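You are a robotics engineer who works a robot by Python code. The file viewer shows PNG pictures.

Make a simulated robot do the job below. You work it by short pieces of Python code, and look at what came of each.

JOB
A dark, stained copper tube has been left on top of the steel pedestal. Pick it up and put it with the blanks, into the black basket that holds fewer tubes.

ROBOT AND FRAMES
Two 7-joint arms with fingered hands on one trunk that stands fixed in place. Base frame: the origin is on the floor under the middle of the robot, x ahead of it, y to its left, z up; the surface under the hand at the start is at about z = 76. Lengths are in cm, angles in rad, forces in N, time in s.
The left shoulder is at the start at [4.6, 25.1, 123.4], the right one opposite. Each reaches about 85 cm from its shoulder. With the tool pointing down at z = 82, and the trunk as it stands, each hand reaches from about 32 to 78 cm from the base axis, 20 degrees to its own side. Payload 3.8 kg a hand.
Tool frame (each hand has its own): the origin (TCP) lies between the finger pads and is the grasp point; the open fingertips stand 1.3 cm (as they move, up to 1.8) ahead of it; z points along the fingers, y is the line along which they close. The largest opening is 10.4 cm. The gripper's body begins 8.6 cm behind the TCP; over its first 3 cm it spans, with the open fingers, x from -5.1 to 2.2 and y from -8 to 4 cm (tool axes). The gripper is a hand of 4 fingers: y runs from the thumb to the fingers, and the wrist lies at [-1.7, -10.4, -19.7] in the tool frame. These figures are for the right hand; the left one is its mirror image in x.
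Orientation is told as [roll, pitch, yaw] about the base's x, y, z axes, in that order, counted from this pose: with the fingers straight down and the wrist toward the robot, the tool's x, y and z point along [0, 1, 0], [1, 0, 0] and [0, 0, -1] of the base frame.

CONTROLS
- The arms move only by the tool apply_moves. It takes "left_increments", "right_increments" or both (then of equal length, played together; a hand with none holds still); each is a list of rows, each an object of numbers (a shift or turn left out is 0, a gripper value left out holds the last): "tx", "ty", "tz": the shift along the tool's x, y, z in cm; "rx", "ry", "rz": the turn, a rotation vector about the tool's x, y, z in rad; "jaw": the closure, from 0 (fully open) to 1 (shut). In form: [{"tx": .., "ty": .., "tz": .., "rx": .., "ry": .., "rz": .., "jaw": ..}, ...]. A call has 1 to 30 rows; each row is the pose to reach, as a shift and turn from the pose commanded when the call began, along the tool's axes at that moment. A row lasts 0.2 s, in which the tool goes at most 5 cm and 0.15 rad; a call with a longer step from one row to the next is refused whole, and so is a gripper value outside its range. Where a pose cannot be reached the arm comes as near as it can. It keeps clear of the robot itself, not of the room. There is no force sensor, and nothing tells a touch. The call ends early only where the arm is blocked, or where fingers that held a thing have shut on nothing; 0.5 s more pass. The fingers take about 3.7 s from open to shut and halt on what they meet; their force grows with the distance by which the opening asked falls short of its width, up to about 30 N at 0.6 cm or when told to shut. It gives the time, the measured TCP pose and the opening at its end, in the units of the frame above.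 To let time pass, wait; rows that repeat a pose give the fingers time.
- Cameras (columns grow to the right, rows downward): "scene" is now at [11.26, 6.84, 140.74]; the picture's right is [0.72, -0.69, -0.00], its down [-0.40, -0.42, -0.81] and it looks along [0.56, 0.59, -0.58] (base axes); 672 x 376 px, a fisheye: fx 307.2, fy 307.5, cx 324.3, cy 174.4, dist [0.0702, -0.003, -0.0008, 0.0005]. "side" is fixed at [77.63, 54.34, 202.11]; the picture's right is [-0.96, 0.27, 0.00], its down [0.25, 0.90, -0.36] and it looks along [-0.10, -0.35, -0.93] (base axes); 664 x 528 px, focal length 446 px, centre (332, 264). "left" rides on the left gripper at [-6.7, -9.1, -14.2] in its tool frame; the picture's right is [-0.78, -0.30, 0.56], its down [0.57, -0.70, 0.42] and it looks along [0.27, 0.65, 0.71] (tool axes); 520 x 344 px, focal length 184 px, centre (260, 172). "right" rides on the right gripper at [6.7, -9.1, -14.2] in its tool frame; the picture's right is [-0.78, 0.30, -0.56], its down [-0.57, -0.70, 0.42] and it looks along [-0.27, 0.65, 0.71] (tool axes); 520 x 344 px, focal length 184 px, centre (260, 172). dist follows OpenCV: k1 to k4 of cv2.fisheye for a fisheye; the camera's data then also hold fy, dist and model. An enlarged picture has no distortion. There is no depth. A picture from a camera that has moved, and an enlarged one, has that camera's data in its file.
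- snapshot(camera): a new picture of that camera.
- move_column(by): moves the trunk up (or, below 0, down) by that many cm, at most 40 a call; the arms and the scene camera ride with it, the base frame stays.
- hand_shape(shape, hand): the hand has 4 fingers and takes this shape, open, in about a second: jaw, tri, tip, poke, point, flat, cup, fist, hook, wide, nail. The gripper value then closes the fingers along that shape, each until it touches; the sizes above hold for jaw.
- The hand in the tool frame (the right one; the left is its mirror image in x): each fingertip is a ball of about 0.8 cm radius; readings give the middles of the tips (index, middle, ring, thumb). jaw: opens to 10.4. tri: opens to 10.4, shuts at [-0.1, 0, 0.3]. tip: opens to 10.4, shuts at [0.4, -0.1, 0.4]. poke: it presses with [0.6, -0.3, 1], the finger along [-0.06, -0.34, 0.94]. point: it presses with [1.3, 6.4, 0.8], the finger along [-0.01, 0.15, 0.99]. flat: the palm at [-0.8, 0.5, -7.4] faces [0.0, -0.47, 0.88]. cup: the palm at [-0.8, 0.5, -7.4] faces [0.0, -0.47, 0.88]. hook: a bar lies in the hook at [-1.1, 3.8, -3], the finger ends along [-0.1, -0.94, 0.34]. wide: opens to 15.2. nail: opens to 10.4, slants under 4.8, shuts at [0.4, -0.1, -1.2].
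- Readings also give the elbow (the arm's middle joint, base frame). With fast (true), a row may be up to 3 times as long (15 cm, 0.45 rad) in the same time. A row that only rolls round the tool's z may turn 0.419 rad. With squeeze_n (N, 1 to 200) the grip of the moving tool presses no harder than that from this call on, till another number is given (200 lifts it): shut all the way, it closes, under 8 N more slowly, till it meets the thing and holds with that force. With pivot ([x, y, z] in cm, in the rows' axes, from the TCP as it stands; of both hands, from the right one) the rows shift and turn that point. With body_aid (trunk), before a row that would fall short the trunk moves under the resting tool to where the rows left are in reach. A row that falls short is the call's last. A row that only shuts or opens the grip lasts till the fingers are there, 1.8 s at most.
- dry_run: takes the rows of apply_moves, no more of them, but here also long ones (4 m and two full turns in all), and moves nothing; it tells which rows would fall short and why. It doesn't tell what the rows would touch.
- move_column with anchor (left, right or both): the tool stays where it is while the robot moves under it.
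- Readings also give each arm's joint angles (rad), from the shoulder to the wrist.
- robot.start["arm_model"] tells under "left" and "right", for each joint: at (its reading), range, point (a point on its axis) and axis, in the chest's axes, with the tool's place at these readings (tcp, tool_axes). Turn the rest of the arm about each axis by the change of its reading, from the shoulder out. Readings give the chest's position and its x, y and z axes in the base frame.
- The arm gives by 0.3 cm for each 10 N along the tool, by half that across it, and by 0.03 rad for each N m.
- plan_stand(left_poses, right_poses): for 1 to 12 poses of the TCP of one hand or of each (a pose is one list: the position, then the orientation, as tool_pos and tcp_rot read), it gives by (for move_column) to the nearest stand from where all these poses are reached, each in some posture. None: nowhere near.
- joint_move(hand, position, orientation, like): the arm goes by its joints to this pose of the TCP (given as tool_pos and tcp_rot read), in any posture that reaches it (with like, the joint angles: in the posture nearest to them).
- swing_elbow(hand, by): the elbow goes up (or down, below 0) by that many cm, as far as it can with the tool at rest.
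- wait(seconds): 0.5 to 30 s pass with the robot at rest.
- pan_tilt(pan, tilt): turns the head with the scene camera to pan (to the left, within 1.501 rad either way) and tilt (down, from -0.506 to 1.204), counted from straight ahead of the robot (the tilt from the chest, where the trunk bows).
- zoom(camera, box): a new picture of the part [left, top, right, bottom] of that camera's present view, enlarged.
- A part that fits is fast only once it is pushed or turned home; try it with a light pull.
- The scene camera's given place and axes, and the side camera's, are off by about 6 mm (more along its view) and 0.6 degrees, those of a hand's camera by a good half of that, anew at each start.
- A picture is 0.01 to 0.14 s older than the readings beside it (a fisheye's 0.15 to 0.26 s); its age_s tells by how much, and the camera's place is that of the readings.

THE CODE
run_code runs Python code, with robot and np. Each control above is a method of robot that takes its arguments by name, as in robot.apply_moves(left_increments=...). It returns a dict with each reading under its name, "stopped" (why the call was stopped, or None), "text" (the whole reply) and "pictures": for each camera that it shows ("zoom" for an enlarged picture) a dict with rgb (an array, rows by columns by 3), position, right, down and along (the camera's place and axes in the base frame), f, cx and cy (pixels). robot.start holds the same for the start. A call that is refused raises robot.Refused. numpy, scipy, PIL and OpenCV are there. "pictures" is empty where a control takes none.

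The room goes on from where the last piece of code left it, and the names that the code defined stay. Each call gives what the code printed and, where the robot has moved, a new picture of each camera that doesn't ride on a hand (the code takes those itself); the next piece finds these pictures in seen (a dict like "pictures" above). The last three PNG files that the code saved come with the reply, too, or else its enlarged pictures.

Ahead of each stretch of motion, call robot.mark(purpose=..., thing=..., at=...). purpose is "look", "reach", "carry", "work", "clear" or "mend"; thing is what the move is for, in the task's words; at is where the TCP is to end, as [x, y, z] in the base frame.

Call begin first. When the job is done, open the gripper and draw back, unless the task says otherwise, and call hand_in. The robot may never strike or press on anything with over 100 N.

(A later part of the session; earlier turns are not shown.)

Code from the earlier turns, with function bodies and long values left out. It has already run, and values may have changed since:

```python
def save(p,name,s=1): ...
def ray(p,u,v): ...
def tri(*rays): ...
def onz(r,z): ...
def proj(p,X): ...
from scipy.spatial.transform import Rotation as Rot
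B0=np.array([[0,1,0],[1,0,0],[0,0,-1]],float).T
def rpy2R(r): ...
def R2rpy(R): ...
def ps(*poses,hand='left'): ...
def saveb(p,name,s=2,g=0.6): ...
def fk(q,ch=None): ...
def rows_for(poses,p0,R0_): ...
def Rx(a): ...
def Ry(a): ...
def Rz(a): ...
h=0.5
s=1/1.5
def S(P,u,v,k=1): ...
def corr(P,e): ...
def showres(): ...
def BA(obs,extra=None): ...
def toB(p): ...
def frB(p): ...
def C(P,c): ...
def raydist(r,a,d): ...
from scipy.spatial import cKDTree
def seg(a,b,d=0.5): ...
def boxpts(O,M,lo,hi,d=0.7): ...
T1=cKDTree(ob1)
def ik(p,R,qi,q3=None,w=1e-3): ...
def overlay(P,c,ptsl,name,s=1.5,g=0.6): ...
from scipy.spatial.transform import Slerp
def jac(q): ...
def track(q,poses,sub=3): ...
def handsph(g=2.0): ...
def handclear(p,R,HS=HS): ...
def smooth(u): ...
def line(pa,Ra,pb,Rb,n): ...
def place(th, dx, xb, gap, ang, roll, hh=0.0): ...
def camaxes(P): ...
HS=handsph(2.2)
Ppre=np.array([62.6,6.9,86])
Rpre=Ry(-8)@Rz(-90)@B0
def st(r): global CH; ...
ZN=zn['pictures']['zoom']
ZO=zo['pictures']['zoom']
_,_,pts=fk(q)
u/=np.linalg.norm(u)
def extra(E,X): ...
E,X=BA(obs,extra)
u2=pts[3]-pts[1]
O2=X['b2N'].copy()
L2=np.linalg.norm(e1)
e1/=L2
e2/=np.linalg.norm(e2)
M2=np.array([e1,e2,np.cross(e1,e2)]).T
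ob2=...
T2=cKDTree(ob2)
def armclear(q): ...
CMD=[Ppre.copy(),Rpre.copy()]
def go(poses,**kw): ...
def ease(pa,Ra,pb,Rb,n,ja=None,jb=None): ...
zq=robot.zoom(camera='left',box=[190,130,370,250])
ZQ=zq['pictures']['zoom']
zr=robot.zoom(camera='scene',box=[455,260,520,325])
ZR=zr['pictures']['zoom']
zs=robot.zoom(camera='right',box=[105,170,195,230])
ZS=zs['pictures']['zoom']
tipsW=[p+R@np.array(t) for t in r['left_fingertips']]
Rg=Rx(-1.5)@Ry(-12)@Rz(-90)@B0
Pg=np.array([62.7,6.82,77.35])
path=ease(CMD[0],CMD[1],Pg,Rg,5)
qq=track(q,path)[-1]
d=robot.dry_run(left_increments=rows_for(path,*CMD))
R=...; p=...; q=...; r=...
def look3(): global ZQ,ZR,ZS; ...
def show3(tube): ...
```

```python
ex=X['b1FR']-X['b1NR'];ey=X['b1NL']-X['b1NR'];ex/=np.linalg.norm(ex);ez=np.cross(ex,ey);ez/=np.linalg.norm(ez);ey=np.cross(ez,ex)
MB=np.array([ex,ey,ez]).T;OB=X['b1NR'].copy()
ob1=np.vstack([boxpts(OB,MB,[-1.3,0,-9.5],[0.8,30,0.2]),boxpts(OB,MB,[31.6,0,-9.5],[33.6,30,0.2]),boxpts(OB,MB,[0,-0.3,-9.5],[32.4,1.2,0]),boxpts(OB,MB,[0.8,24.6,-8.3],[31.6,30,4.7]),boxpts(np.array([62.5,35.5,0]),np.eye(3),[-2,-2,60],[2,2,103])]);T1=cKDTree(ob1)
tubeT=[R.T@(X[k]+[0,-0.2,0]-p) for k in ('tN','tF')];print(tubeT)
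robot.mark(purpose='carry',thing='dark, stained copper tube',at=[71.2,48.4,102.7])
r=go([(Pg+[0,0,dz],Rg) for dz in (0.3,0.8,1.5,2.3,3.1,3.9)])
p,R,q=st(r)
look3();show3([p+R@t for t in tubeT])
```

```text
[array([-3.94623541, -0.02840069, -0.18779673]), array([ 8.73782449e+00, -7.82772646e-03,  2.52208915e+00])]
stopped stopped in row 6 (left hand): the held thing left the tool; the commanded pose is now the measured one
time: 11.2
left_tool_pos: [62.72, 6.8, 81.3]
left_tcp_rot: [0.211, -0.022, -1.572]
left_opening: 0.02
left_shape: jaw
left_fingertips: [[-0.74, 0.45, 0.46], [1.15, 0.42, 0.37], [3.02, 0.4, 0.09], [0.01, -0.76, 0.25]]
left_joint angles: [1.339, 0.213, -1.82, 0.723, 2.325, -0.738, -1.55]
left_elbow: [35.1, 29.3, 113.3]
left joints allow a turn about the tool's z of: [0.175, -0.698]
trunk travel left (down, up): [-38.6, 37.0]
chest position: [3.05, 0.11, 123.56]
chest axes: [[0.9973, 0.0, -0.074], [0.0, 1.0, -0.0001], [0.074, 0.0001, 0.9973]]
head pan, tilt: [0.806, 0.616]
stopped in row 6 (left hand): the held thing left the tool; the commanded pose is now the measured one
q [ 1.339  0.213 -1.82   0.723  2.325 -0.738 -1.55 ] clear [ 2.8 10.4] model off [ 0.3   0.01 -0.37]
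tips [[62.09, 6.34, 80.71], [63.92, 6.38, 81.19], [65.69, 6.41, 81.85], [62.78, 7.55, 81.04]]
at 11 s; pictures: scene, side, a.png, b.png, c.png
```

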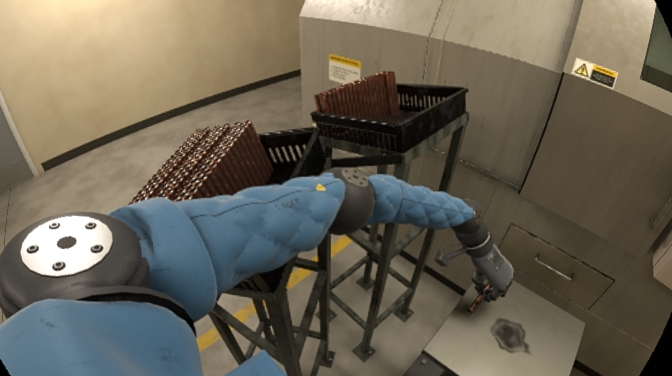

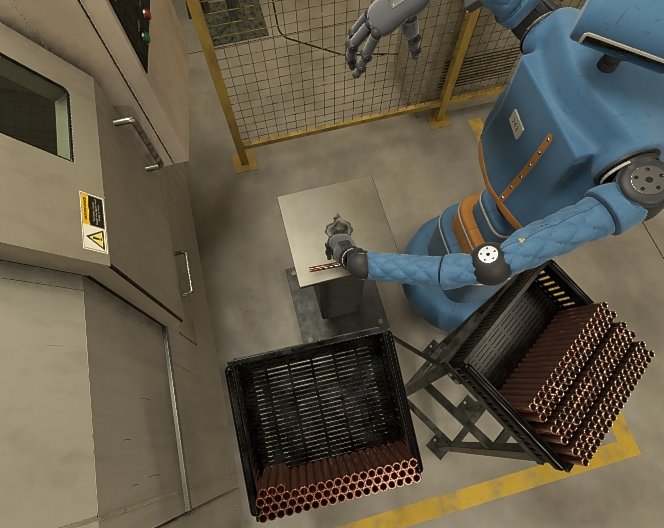

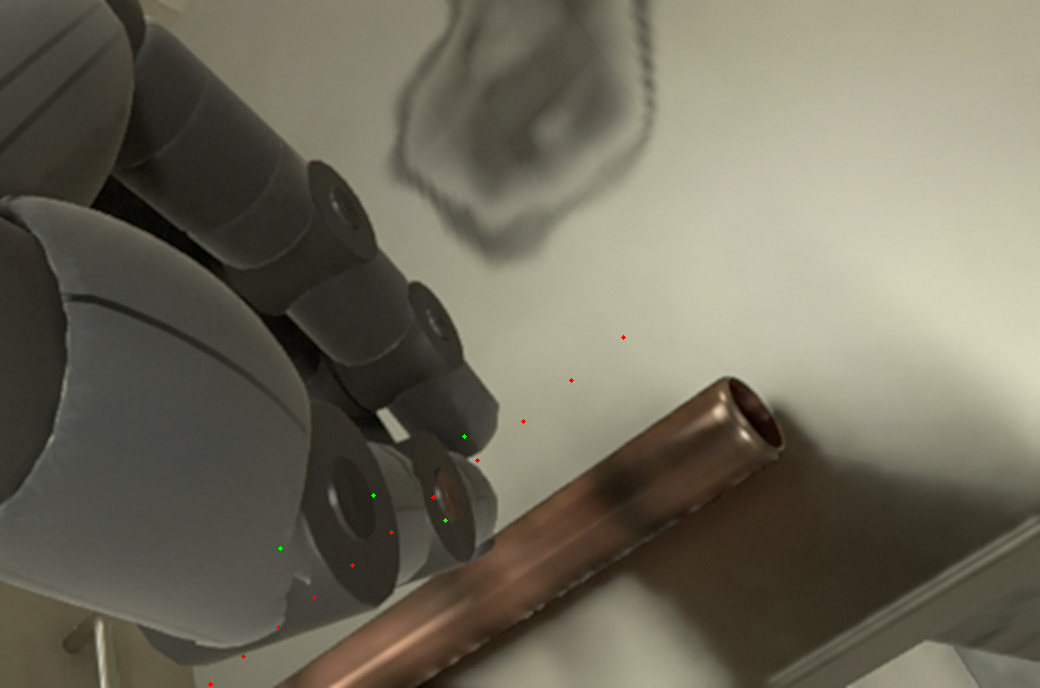

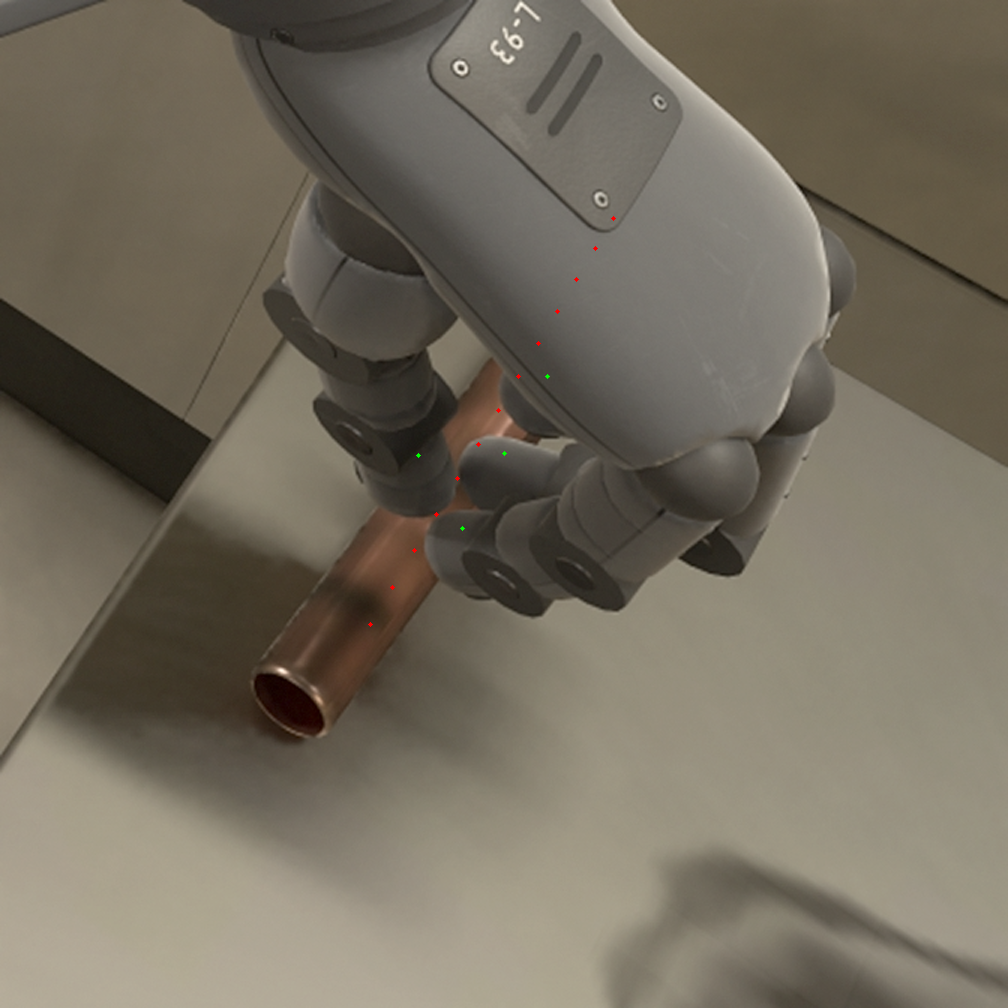

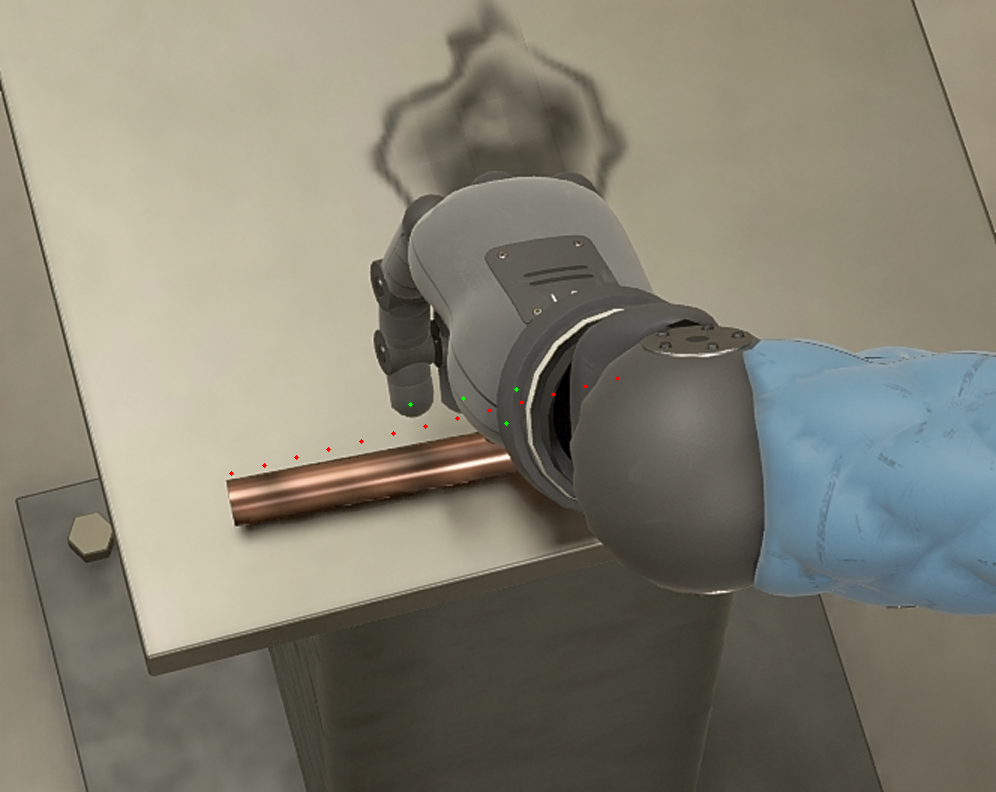

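```python
tN,e_=tri(ray(C(ZQ,'left'),755*h,414*h),ray(C(ZR,'scene'),290*s,703*s));print(tN,e_)
tN=(onz(ray(C(ZQ,'left'),755*h,414*h),76.9)+onz(ray(C(ZR,'scene'),290*s,703*s),76.9))/2
tF=onz(ray(C(ZS,'side'),231*s,503*s),76.9);print(tN,tF,np.linalg.norm(tF-tN),np.degrees(np.arctan2(*(tF-tN)[[1,0]])))
tC=(tN+tF)/2
CMD=[p.copy(),R.copy()]
for th,dy in ((20,0),(22,0),(17,10),(15,13),(12,20)):
    R_=Rz(dy)@Ry(-th)@Rz(-90)@B0
    P_=np.array([tC[0],tC[1],77.0])-R_@np.array([-0.4,-0.1,-1.0])
    q_=track(q,line(p,R,P_,R_,6))[-1];print(th,dy,P_.round(2),q_.round(2),armclear(q_),robot.dry_run(left_increments=rows_for([(P_,R_)],*CMD))['text'].split('\n')[0])
robot.mark(purpose='mend',thing='dark, stained copper tube',at=[float(tC[0]),float(tC[1]),76.3])
r=robot.hand_shape(shape='nail',hand='left');print(r['text'])
p,R,q=st(r)
look3();show3((tN,tF))
```

```text
[58.87  7.26 77.09] [0.01, 0.01]
[58.97531274  7.20906896 76.9       ] [71.90514457  6.33651714 76.9       ] 12.95923987017115 -3.860672988391892
20 0 [66.16  6.67 76.2 ] [ 1.14 -0.41 -1.37  0.02  2.48 -1.18 -2.51] [10.1 29.4] left hand would fall short: row 1 (row 1: the arm is stretched; short by 1.7 cm and 0.035 rad; the last pose is in reach with the trunk moved by -10.0 cm; with body_aid the robot looks for a place from which the rows are in reach)
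22 0 [66.19  6.67 76.22] [ 1.19  0.06 -1.69  0.38  2.35 -0.68 -1.88] [ 2.6 11.6] left hand would fall short: row 1 (row 1: the arm is stretched; short by 1.0 cm and 0.017 rad; the last pose is in reach with the trunk moved by -10.0 cm; with body_aid the robot looks for a place from which the rows are in reach)
17 10 [66.12  6.79 76.16] [ 1.17 -0.16 -1.67  0.02  2.41 -0.8  -1.85] [ 6.1 14.7] left hand would fall short: row 1 (row 1: the arm is stretched; short by 0.6 cm and 0.017 rad; the last pose is in reach with the trunk moved by -10.0 cm; with body_aid the robot looks for a place from which the rows are in reach)
15 13 [66.09  6.82 76.14] [ 1.23  0.12 -1.82  0.55  2.29 -0.56 -1.45] [ 2.2 12.1] left hand would fall short: row 1 (row 1: the arm is stretched; short by 0.7 cm and 0.017 rad; the last pose is in reach with the trunk moved by -10.0 cm; with body_aid the robot looks for a place from which the rows are in reach)
12 20 [66.04  6.88 76.11] [ 1.21 -0.03 -1.81  0.25  2.35 -0.64 -1.44] [ 4.1 13. ] left hand would fall short: row 1 (row 1: the arm is stretched; short by 0.4 cm and 0.017 rad; the last pose is in reach with the trunk moved by -10.0 cm; with body_aid the robot looks for a place from which the rows are in reach)
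time: 12.1
left_tool_pos: [62.7, 6.78, 81.25]
left_tcp_rot: [0.209, -0.022, -1.572]
left_opening: 9.24
left_shape: nail
left_fingertips: [[-1.22, 5.53, 0.42], [1.22, -0.52, -4.23], [2.95, -0.86, -5.2], [0.0, -5.3, 0.26]]
left_joint angles: [1.337, 0.213, -1.819, 0.721, 2.327, -0.74, -1.552]
left_elbow: [35.04, 29.38, 113.15]
right_tool_pos: [50.62, -6.65, 138.47]
right_tcp_rot: [-0.003, 0.003, -0.001]
right_opening: 10.38
right_shape: jaw
right_fingertips: [[1.23, 5.84, 0.23], [-1.11, 6.04, 0.42], [-3.49, 5.98, 0.03], [-0.04, -6.07, 0.06]]
right_joint angles: [2.199, 0.278, -1.21, 1.346, -1.737, 1.878, -2.117]
right_elbow: [30.83, -31.37, 141.25]
trunk travel left (down, up): [-38.6, 37.0]
chest position: [3.06, 0.11, 123.56]
chest axes: [[0.9972, 0.0, -0.0741], [0.0, 1.0, -0.0001], [0.0741, 0.0001, 0.9972]]
head pan, tilt: [0.806, 0.616]
q [ 1.337  0.213 -1.819  0.721  2.327 -0.74  -1.552] clear [ 2.8 10.3] model off [ 0.34 -0.04 -0.34]
tips [[61.59, 1.24, 80.71], [63.02, 7.4, 85.63], [64.51, 7.76, 86.93], [62.76, 12.07, 80.88]]
at 12 s; pictures: scene, side, a.png, b.png, c.png
```

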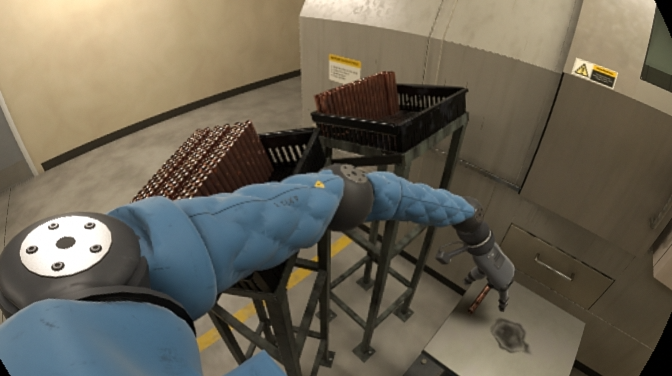

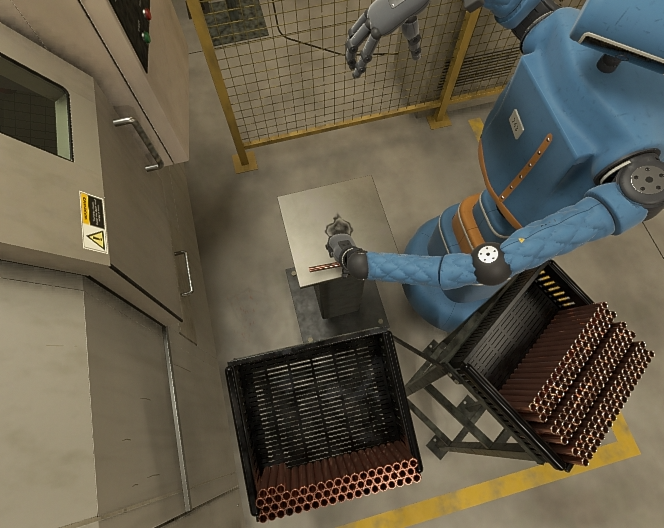

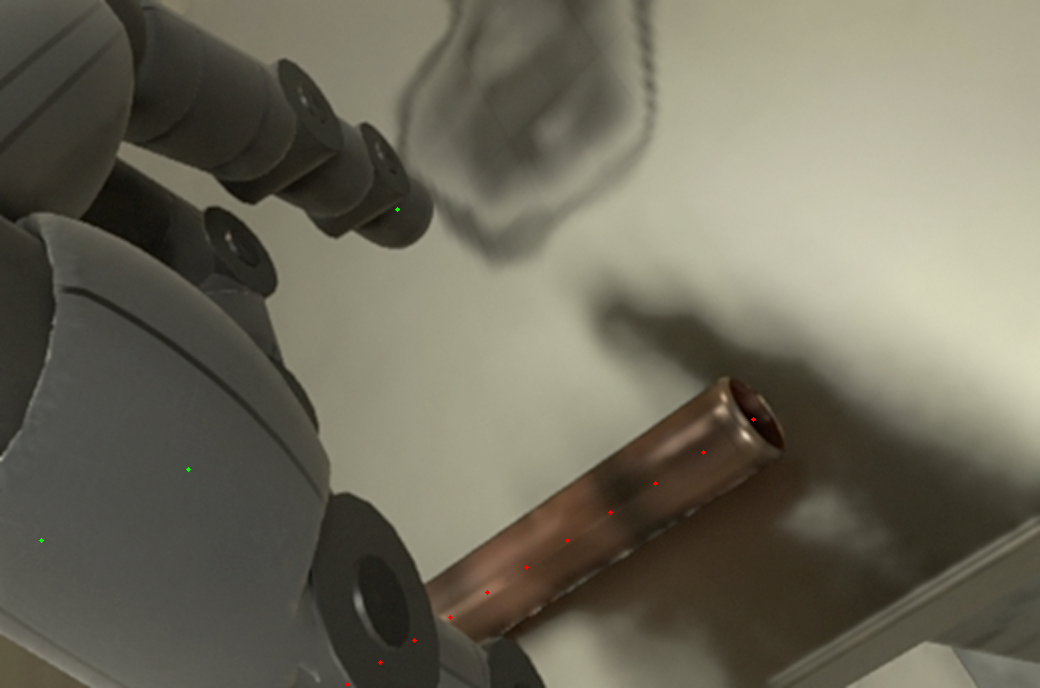

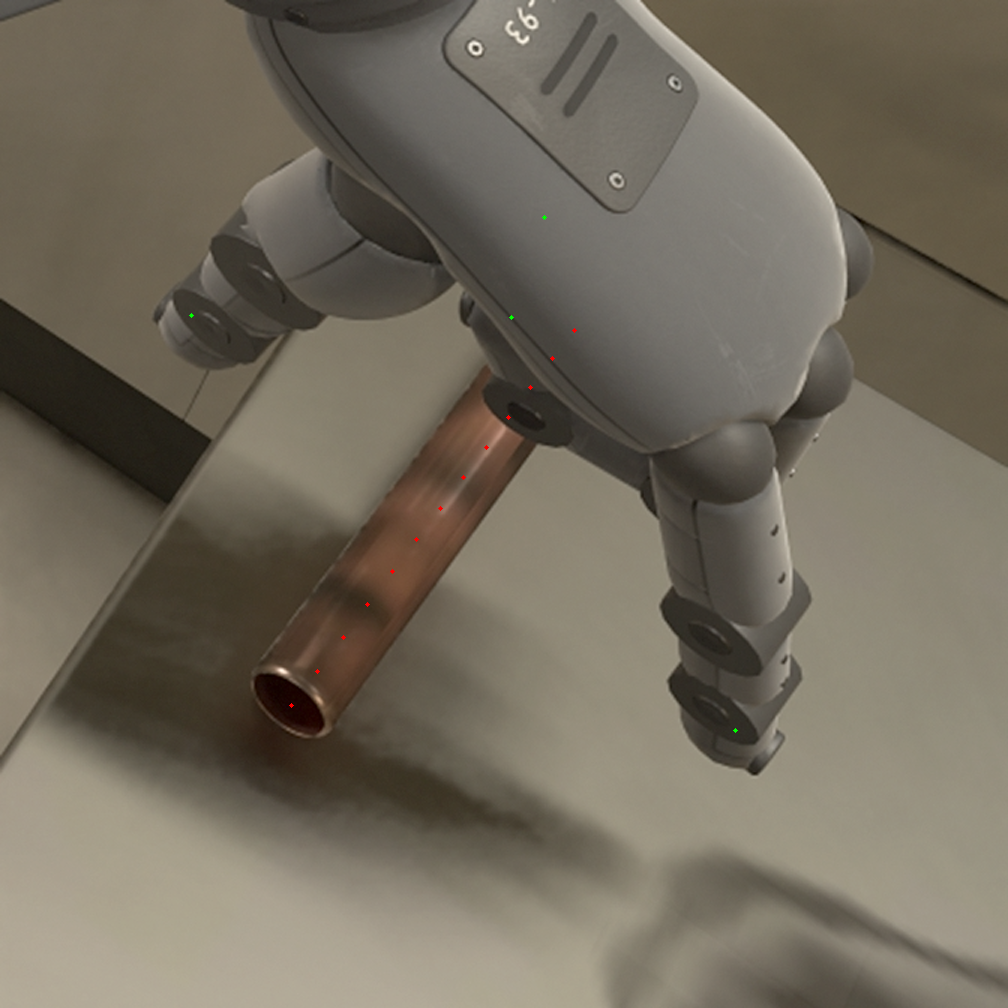

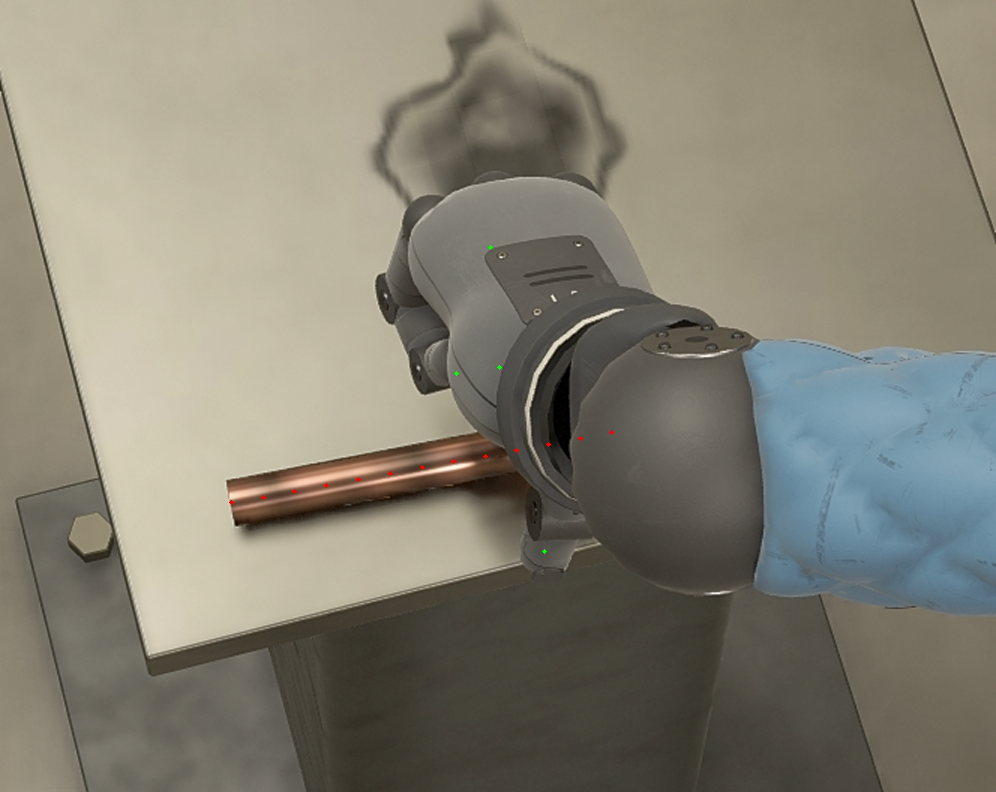

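```python
Rg=Rz(8)@Ry(-21)@Rz(-90)@B0
Ph=np.array([tC[0],tC[1],79.4])-Rg@np.array([-0.4,-0.1,-1.0])
path=ease(CMD[0],CMD[1],Ph,Rg,12,0.14,0.72)
for q_ in track(q,path)[3::4]: print(q_.round(2),armclear(q_))
robot.mark(purpose='mend',thing='dark, stained copper tube',at=[66.1,6.8,76.3])
r=go(path)
p,R,q=st(r)
look3();show3((tN,tF))
```

```text
[ 1.32  0.2  -1.82  0.7   2.31 -0.68 -1.55] [ 2.7 10.6]
[ 1.3   0.17 -1.84  0.67  2.29 -0.57 -1.53] [ 2.7 11.4]
[ 1.28  0.15 -1.85  0.63  2.28 -0.51 -1.52] [ 2.7 11.9]
stopped None
time: 15.2
left_tool_pos: [65.92, 6.74, 78.42]
left_tcp_rot: [0.362, 0.001, -1.433]
left_opening: 3.2
left_shape: nail
left_fingertips: [[-0.86, 2.13, -1.24], [1.1, -0.29, -4.59], [2.97, -0.72, -5.4], [0.02, -2.55, -1.3]]
left_joint angles: [1.281, 0.157, -1.834, 0.648, 2.248, -0.511, -1.501]
left_elbow: [34.5, 27.27, 111.35]
left joints allow a turn about the tool's z of: [0.175, -0.698]
trunk travel left (down, up): [-38.6, 37.0]
chest position: [3.06, 0.1, 123.56]
chest axes: [[0.9972, 0.0, -0.0741], [0.0, 1.0, 0.0], [0.0741, 0.0, 0.9972]]
head pan, tilt: [0.806, 0.616]
q [ 1.281  0.157 -1.834  0.648  2.248 -0.511 -1.501] clear [ 2.6 12. ] model off [ 0.13 -0.06 -0.5 ]
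tips [[64.98, 4.46, 79.27], [65.29, 6.94, 83.1], [66.68, 7.57, 84.52], [65.13, 9.2, 79.65]]
at 15 s; pictures: scene, side, a.png, b.png, c.png
```

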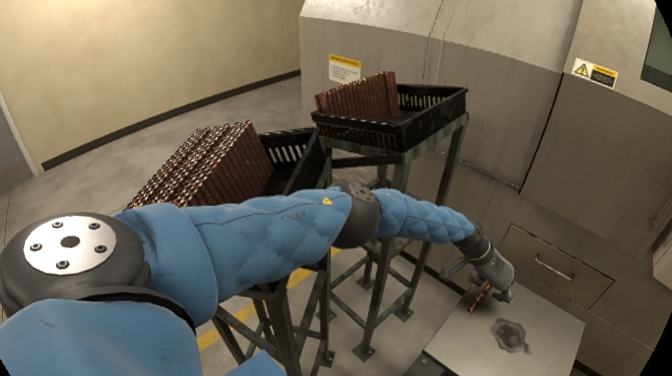

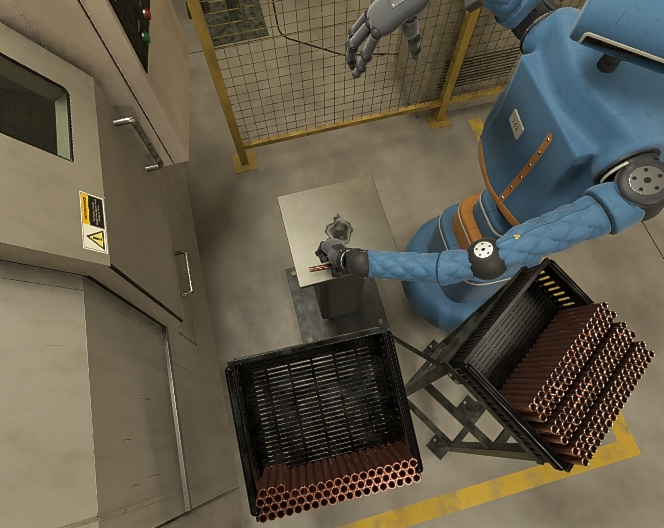

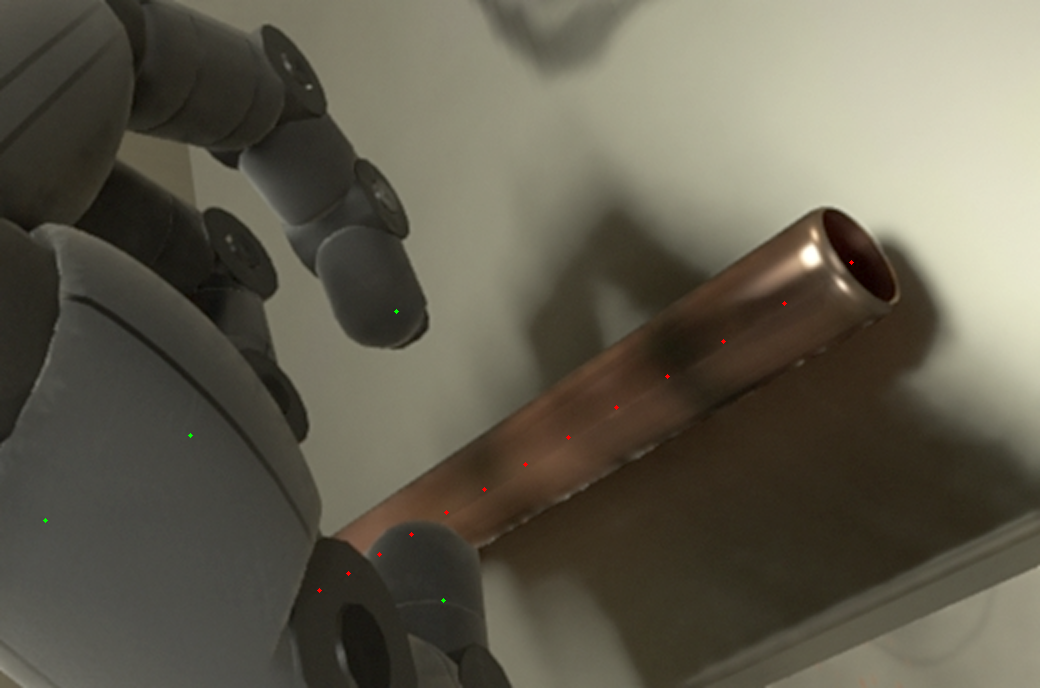

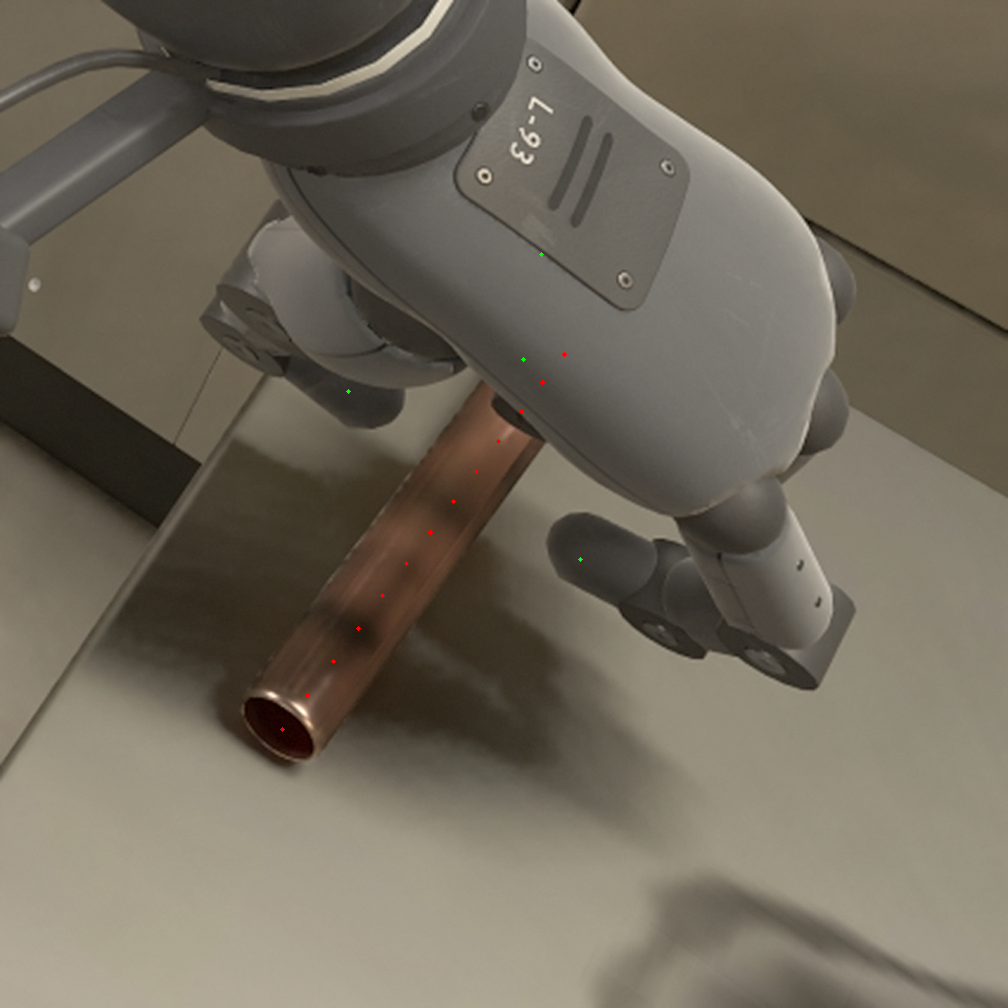

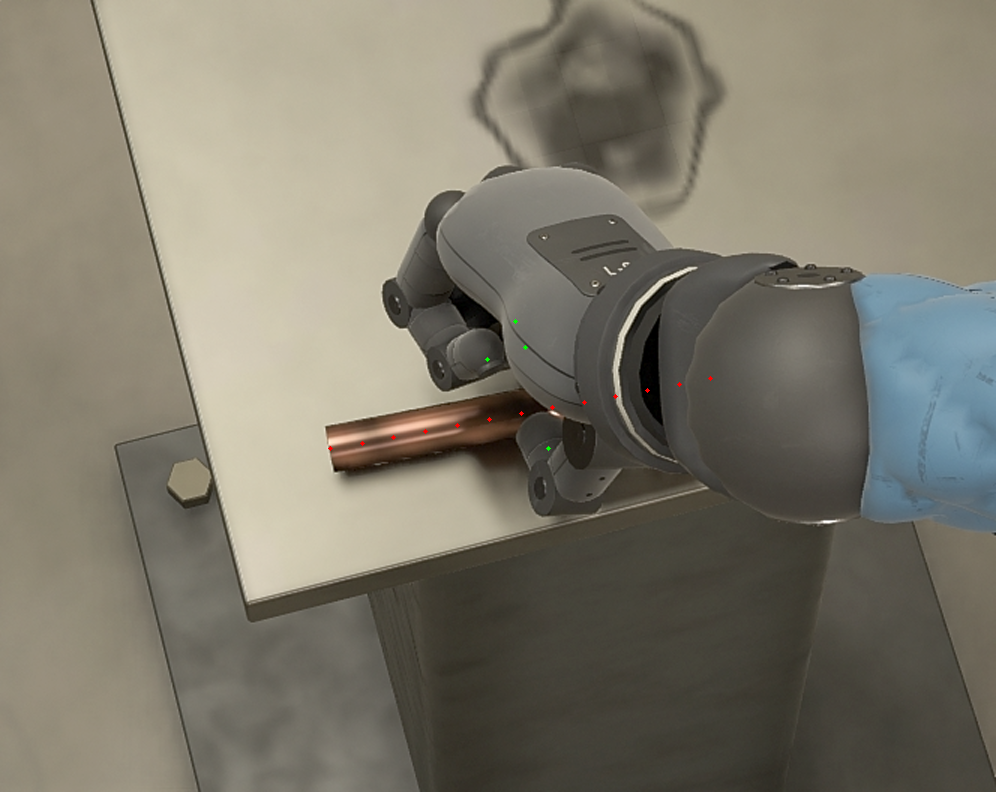

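```python
ZT=robot.zoom(camera='left',box=[222,158,309,216])['pictures']['zoom']
ZU=robot.zoom(camera='side',box=[312,245,352,277])['pictures']['zoom']
print(robot.snapshot(camera='left')['text'])
d=robot.dry_run(left_increments=[{'tx':0.0}]);print(d['text'])
saveb(ZT,'a.png',2,0.55);saveb(ZU,'b.png',1.5,0.55)
```

```text
taken
every row is in reach
left fingertips at the last pose, as now bent (base frame): [[65.2, 4.5, 79.4], [65.5, 7.0, 83.3], [66.9, 7.6, 84.7], [65.3, 9.2, 79.8]]
at 15 s; pictures: scene, side, a.png, b.png
```

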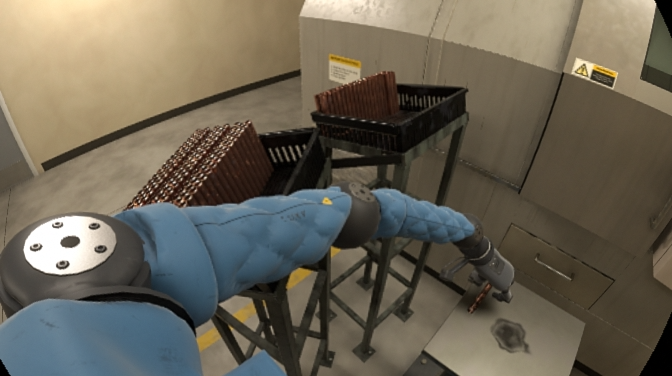

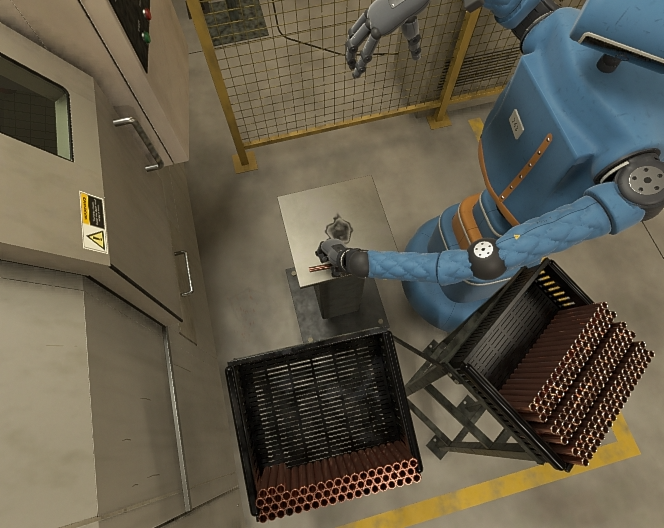

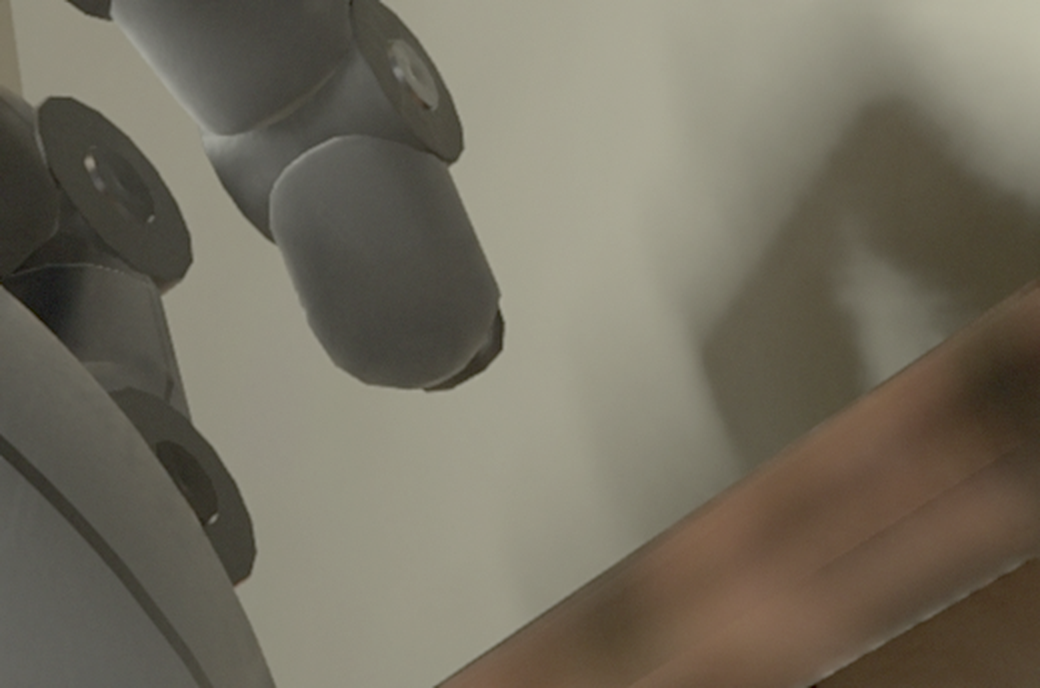

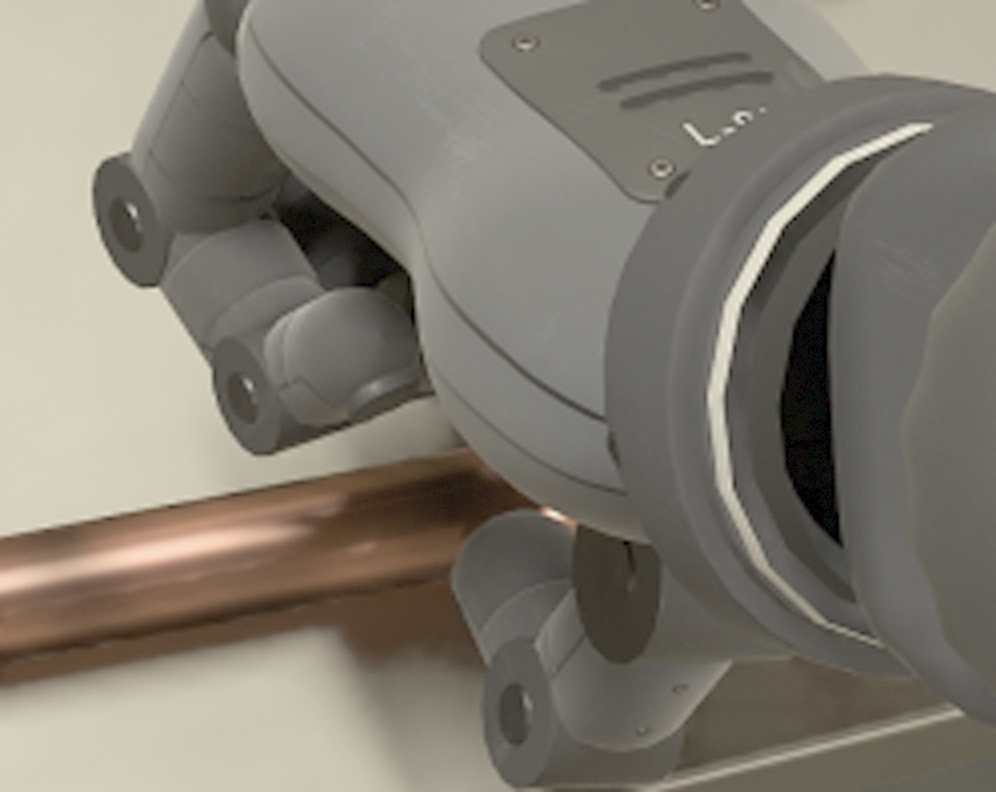

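```python
ti=np.array([-0.80,1.45,-1.22]);tt=np.array([0.02,-1.65,-1.27]);tm=(ti+tt)/2
OFF=np.array([0.3,-0.04,-0.34])
for th,dy,ro in ((19,15,0),(20,15,0),(21,15,0),(22,15,0),(23,15,0),(24,15,0),(21,17,0),(22,14,-1)):
    R_=Rz(-3.9)@Rx(ro)@Ry(-th)@Rz(dy-90)@B0
    P_=np.array([65.35,6.85,76.7])-R_@tm
    q_=track(q,line(p,R,P_,R_,6))[-1];print(th,dy,P_.round(2),(P_+R_@ti).round(2),(P_+R_@tt).round(2),q_.round(2),armclear(q_),robot.dry_run(left_increments=rows_for([(P_,R_)],*CMD))['text'].split('\n')[0][:90])
dn=-np.array([0,0,1.])+MB[2,2]*MB[:,2];dB=MB.T@dn;print(np.degrees(np.arctan2(dB[1],dB[0])))
def place2(th,xb,gap,ang,roll,hh=0.0,dy=15):
    yb=24.6-gap-6.5*abs(np.sin(np.radians(ang)))-0.8*abs(np.cos(np.radians(ang)))
    Rt=MB@Rz(ang)@Rx(-roll);R_=Rt@Ry(-th)@Rz(dy-90)@B0
    return frB([xb,yb,-8.35+1.0+hh])-R_@tm,R_
for ang in (98,90,75,60,45,30):
    for xb,roll in ((9,0),(11,0),(9,-8),(8,-15)):
        p_,R_=place2(22,xb,0.7,ang,roll);w=p_+R_@np.array([1.68,-10.44,-19.65])
        print(ang,xb,roll,p_.round(1),w.round(1),np.linalg.norm(w-fk(q)[2][1]-OFF).round(1),*handclear(p_,R_,HS))
```

```text
19 15 [66.13  6.8  75.65] [65.25  5.25 76.68] [65.45  8.45 76.72] [ 1.15 -0.01 -1.61  0.21  2.39 -0.68 -1.84] [ 3.5 11.4] every row is in reach
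20 15 [66.15  6.8  75.67] [65.25  5.25 76.68] [65.45  8.45 76.72] [ 1.15  0.05 -1.63  0.35  2.37 -0.61 -1.79] [ 2.4 11.3] every row is in reach
21 15 [66.17  6.8  75.68] [65.25  5.25 76.68] [65.45  8.45 76.72] [ 1.15  0.09 -1.64  0.42  2.36 -0.57 -1.77] [ 1.9 11.3] every row is in reach
22 15 [66.19  6.8  75.7 ] [65.26  5.25 76.68] [65.44  8.45 76.72] [ 1.15  0.11 -1.64  0.47  2.35 -0.53 -1.76] [ 1.5 11.3] every row is in reach
23 15 [66.21  6.8  75.71] [65.26  5.25 76.68] [65.44  8.45 76.72] [ 1.15  0.13 -1.64  0.51  2.34 -0.5  -1.76] [ 1.1 11.3] every row is in reach
24 15 [66.22  6.79 75.73] [65.26  5.25 76.68] [65.44  8.45 76.72] [ 1.15  0.15 -1.64  0.55  2.33 -0.48 -1.76] [ 0.8 11.3] every row is in reach
21 17 [66.17  6.81 75.68] [65.31  5.25 76.7 ] [65.39  8.45 76.7 ] [ 1.15  0.11 -1.65  0.48  2.35 -0.52 -1.72] [ 1.4 11.3] every row is in reach
22 14 [66.19  6.77 75.7 ] [65.23  5.25 76.7 ] [65.47  8.45 76.7 ] [ 1.14  0.09 -1.61  0.42  2.37 -0.57 -1.82] [ 1.7 11. ] every row is in reach
98.07876903297822
98 9 0 [ 71.   51.4 100.5] [ 60.9  46.6 119.8] 60.0 [8.8 0.7] [ -7.  -10.  -15.1]
98 11 0 [ 73.   51.3 100.6] [ 62.9  46.5 119.9] 61.9 [9.7 0.7] [ -7.  -10.  -15.1]
98 9 -8 [ 70.8  51.4 100.5] [ 63.3  47.1 121.1] 62.4 [10.3  1.7] [ -7.  -10.  -15.1]
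98 8 -15 [ 69.7  51.4 100.5] [ 64.5  47.6 121.9] 63.7 [11.1  1.7] [ 3.4  2.7 -1.1]
90 9 0 [ 71.1  51.4 100.5] [ 59.8  48.  119.4] 59.6 [ 8.3 -0. ] [ -7.  -10.  -15.1]
90 11 0 [ 73.1  51.4 100.6] [ 61.8  47.9 119.5] 61.4 [9.1 1.1] [ -7.  -10.  -15.1]
90 9 -8 [ 71.   51.4 100.5] [ 62.2  48.2 120.8] 61.8 [9.7 1.4] [ -7.  -10.  -15.1]
90 8 -15 [ 69.8  51.5 100.5] [ 63.5  48.4 121.6] 63.0 [10.5  1.9] [ 3.4  2.7 -1.1]
75 9 0 [ 71.3  51.4 100.5] [ 58.3  51.  118.7] 59.5 [7.4 0.1] [ -7.  -10.  -15.1]
75 11 0 [ 73.3  51.3 100.6] [ 60.3  50.9 118.7] 61.3 [ 8.4 -0.1] [ -7.  -10.  -15.1]
75 9 -8 [ 71.2  51.5 100.5] [ 60.6  50.6 120.2] 61.3 [8.9 0.9] [ -7.  -10.  -15.1]
75 8 -15 [ 70.1  51.5 100.5] [ 61.8  50.2 121.2] 62.2 [9.6 1.6] [ -7.  -10.  -15.1]
60 9 0 [ 71.5  51.8 100.4] [ 57.7  54.6 117.7] 60.8 [5.6 0.3] [  1.7  -4.5 -13. ]
60 11 0 [ 73.5  51.7 100.5] [ 59.7  54.6 117.8] 62.5 [7.6 0.3] [ -7.  -10.  -15.1]
60 9 -8 [ 71.4  51.9 100.4] [ 59.8  53.7 119.4] 62.0 [7.1 1.5] [ -6.7  -9.1 -14.2]
60 8 -15 [ 70.3  52.  100.4] [ 60.7  52.7 120.5] 62.3 [7.5 2. ] [  1.7  -4.5 -13. ]
45 9 0 [ 71.7  52.5 100.3] [ 58.   58.7 116.7] 63.2 [4.6 0.3] [  1.7  -4.5 -13. ]
45 11 0 [ 73.7  52.4 100.3] [ 60.   58.7 116.8] 64.9 [6.4 0.7] [  1.7  -6.2 -15. ]
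45 9 -8 [ 71.6  52.6 100.2] [ 59.7  57.3 118.5] 63.7 [5.3 1.4] [  1.7  -4.5 -13. ]
45 8 -15 [ 70.6  52.7 100.2] [ 60.2  55.9 119.7] 63.4 [5.2 1.7] [  1.7  -4.5 -13. ]
30 9 0 [ 71.9  53.5 100. ] [ 59.2  63.  115.7] 66.7 [ 6.9 -2.3] [  1.7  -6.2 -15. ]
30 11 0 [ 73.9  53.4 100.1] [ 61.2  62.9 115.8] 68.3 [ 8.6 -2.4] [  1.7  -6.2 -15. ]
30 9 -8 [ 71.9  53.6 100. ] [ 60.3  61.2 117.5] 66.4 [ 7.  -0.6] [  1.7  -5.9 -14.6]
30 8 -15 [ 70.8  53.8 100. ] [ 60.3  59.5 118.8] 65.4 [6.3 0.8] [  1.7  -5.5 -14.2]
at 15 s; pictures: scene, side
```

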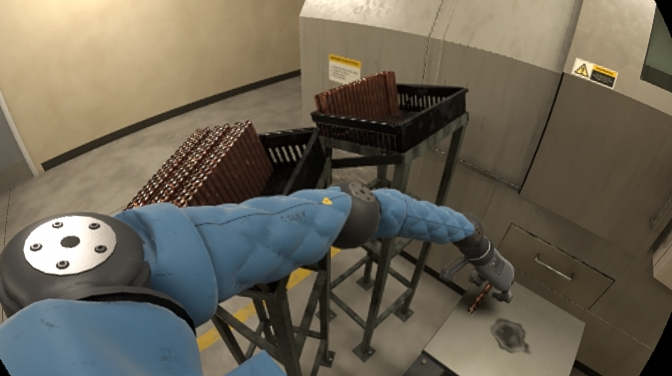

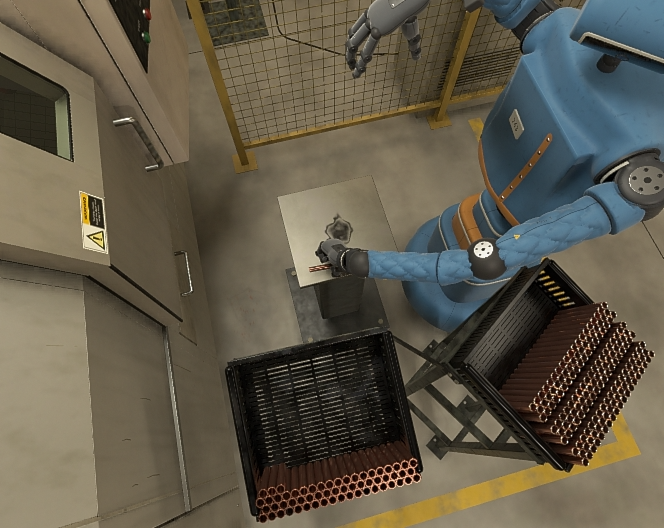

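```python
Rg=Rz(-3.9)@Ry(-20.3)@Rz(15-90)@B0;Pg=np.array([65.35,6.85,76.7])-Rg@tm
robot.mark(purpose='mend',thing='dark, stained copper tube',at=Pg.round(2).tolist())
r=go(ease(CMD[0],CMD[1],Pg,Rg,6)+[(Pg,Rg,1.0)],squeeze_n=6)
p,R,q=st(r);print('cmd',Pg)
look3();show3((tN,tF))
```

```text
stopped None
time: 18.4
left_tool_pos: [66.33, 6.67, 75.8]
left_tcp_rot: [0.344, -0.089, -1.39]
left_opening: 1.37
left_shape: nail
left_fingertips: [[-0.8, 1.12, -1.26], [1.08, -0.26, -5.16], [2.96, -0.71, -5.88], [-0.04, -1.61, -1.39]]
left_joint angles: [1.15, 0.033, -1.602, 0.316, 2.354, -0.62, -1.805]
left_elbow: [33.0, 23.1, 108.02]
left joints allow a turn about the tool's z of: [0.0, -0.698]
trunk travel left (down, up): [-38.6, 37.0]
chest position: [3.01, 0.08, 123.56]
chest axes: [[0.9973, 0.0, -0.0737], [0.0, 1.0, 0.0002], [0.0737, -0.0002, 0.9973]]
head pan, tilt: [0.806, 0.616]
q [ 1.15   0.033 -1.602  0.316  2.354 -0.62  -1.805] clear [ 2.7 11.5] model off [ 0.29 -0.04 -0.27]
tips [[65.36, 5.44, 76.81], [65.49, 7.25, 80.98], [66.89, 8.08, 82.24], [65.52, 8.27, 76.95]]
cmd [66.15794341  6.79927688 75.67200213]
at 18 s; pictures: scene, side, a.png, b.png, c.png
```

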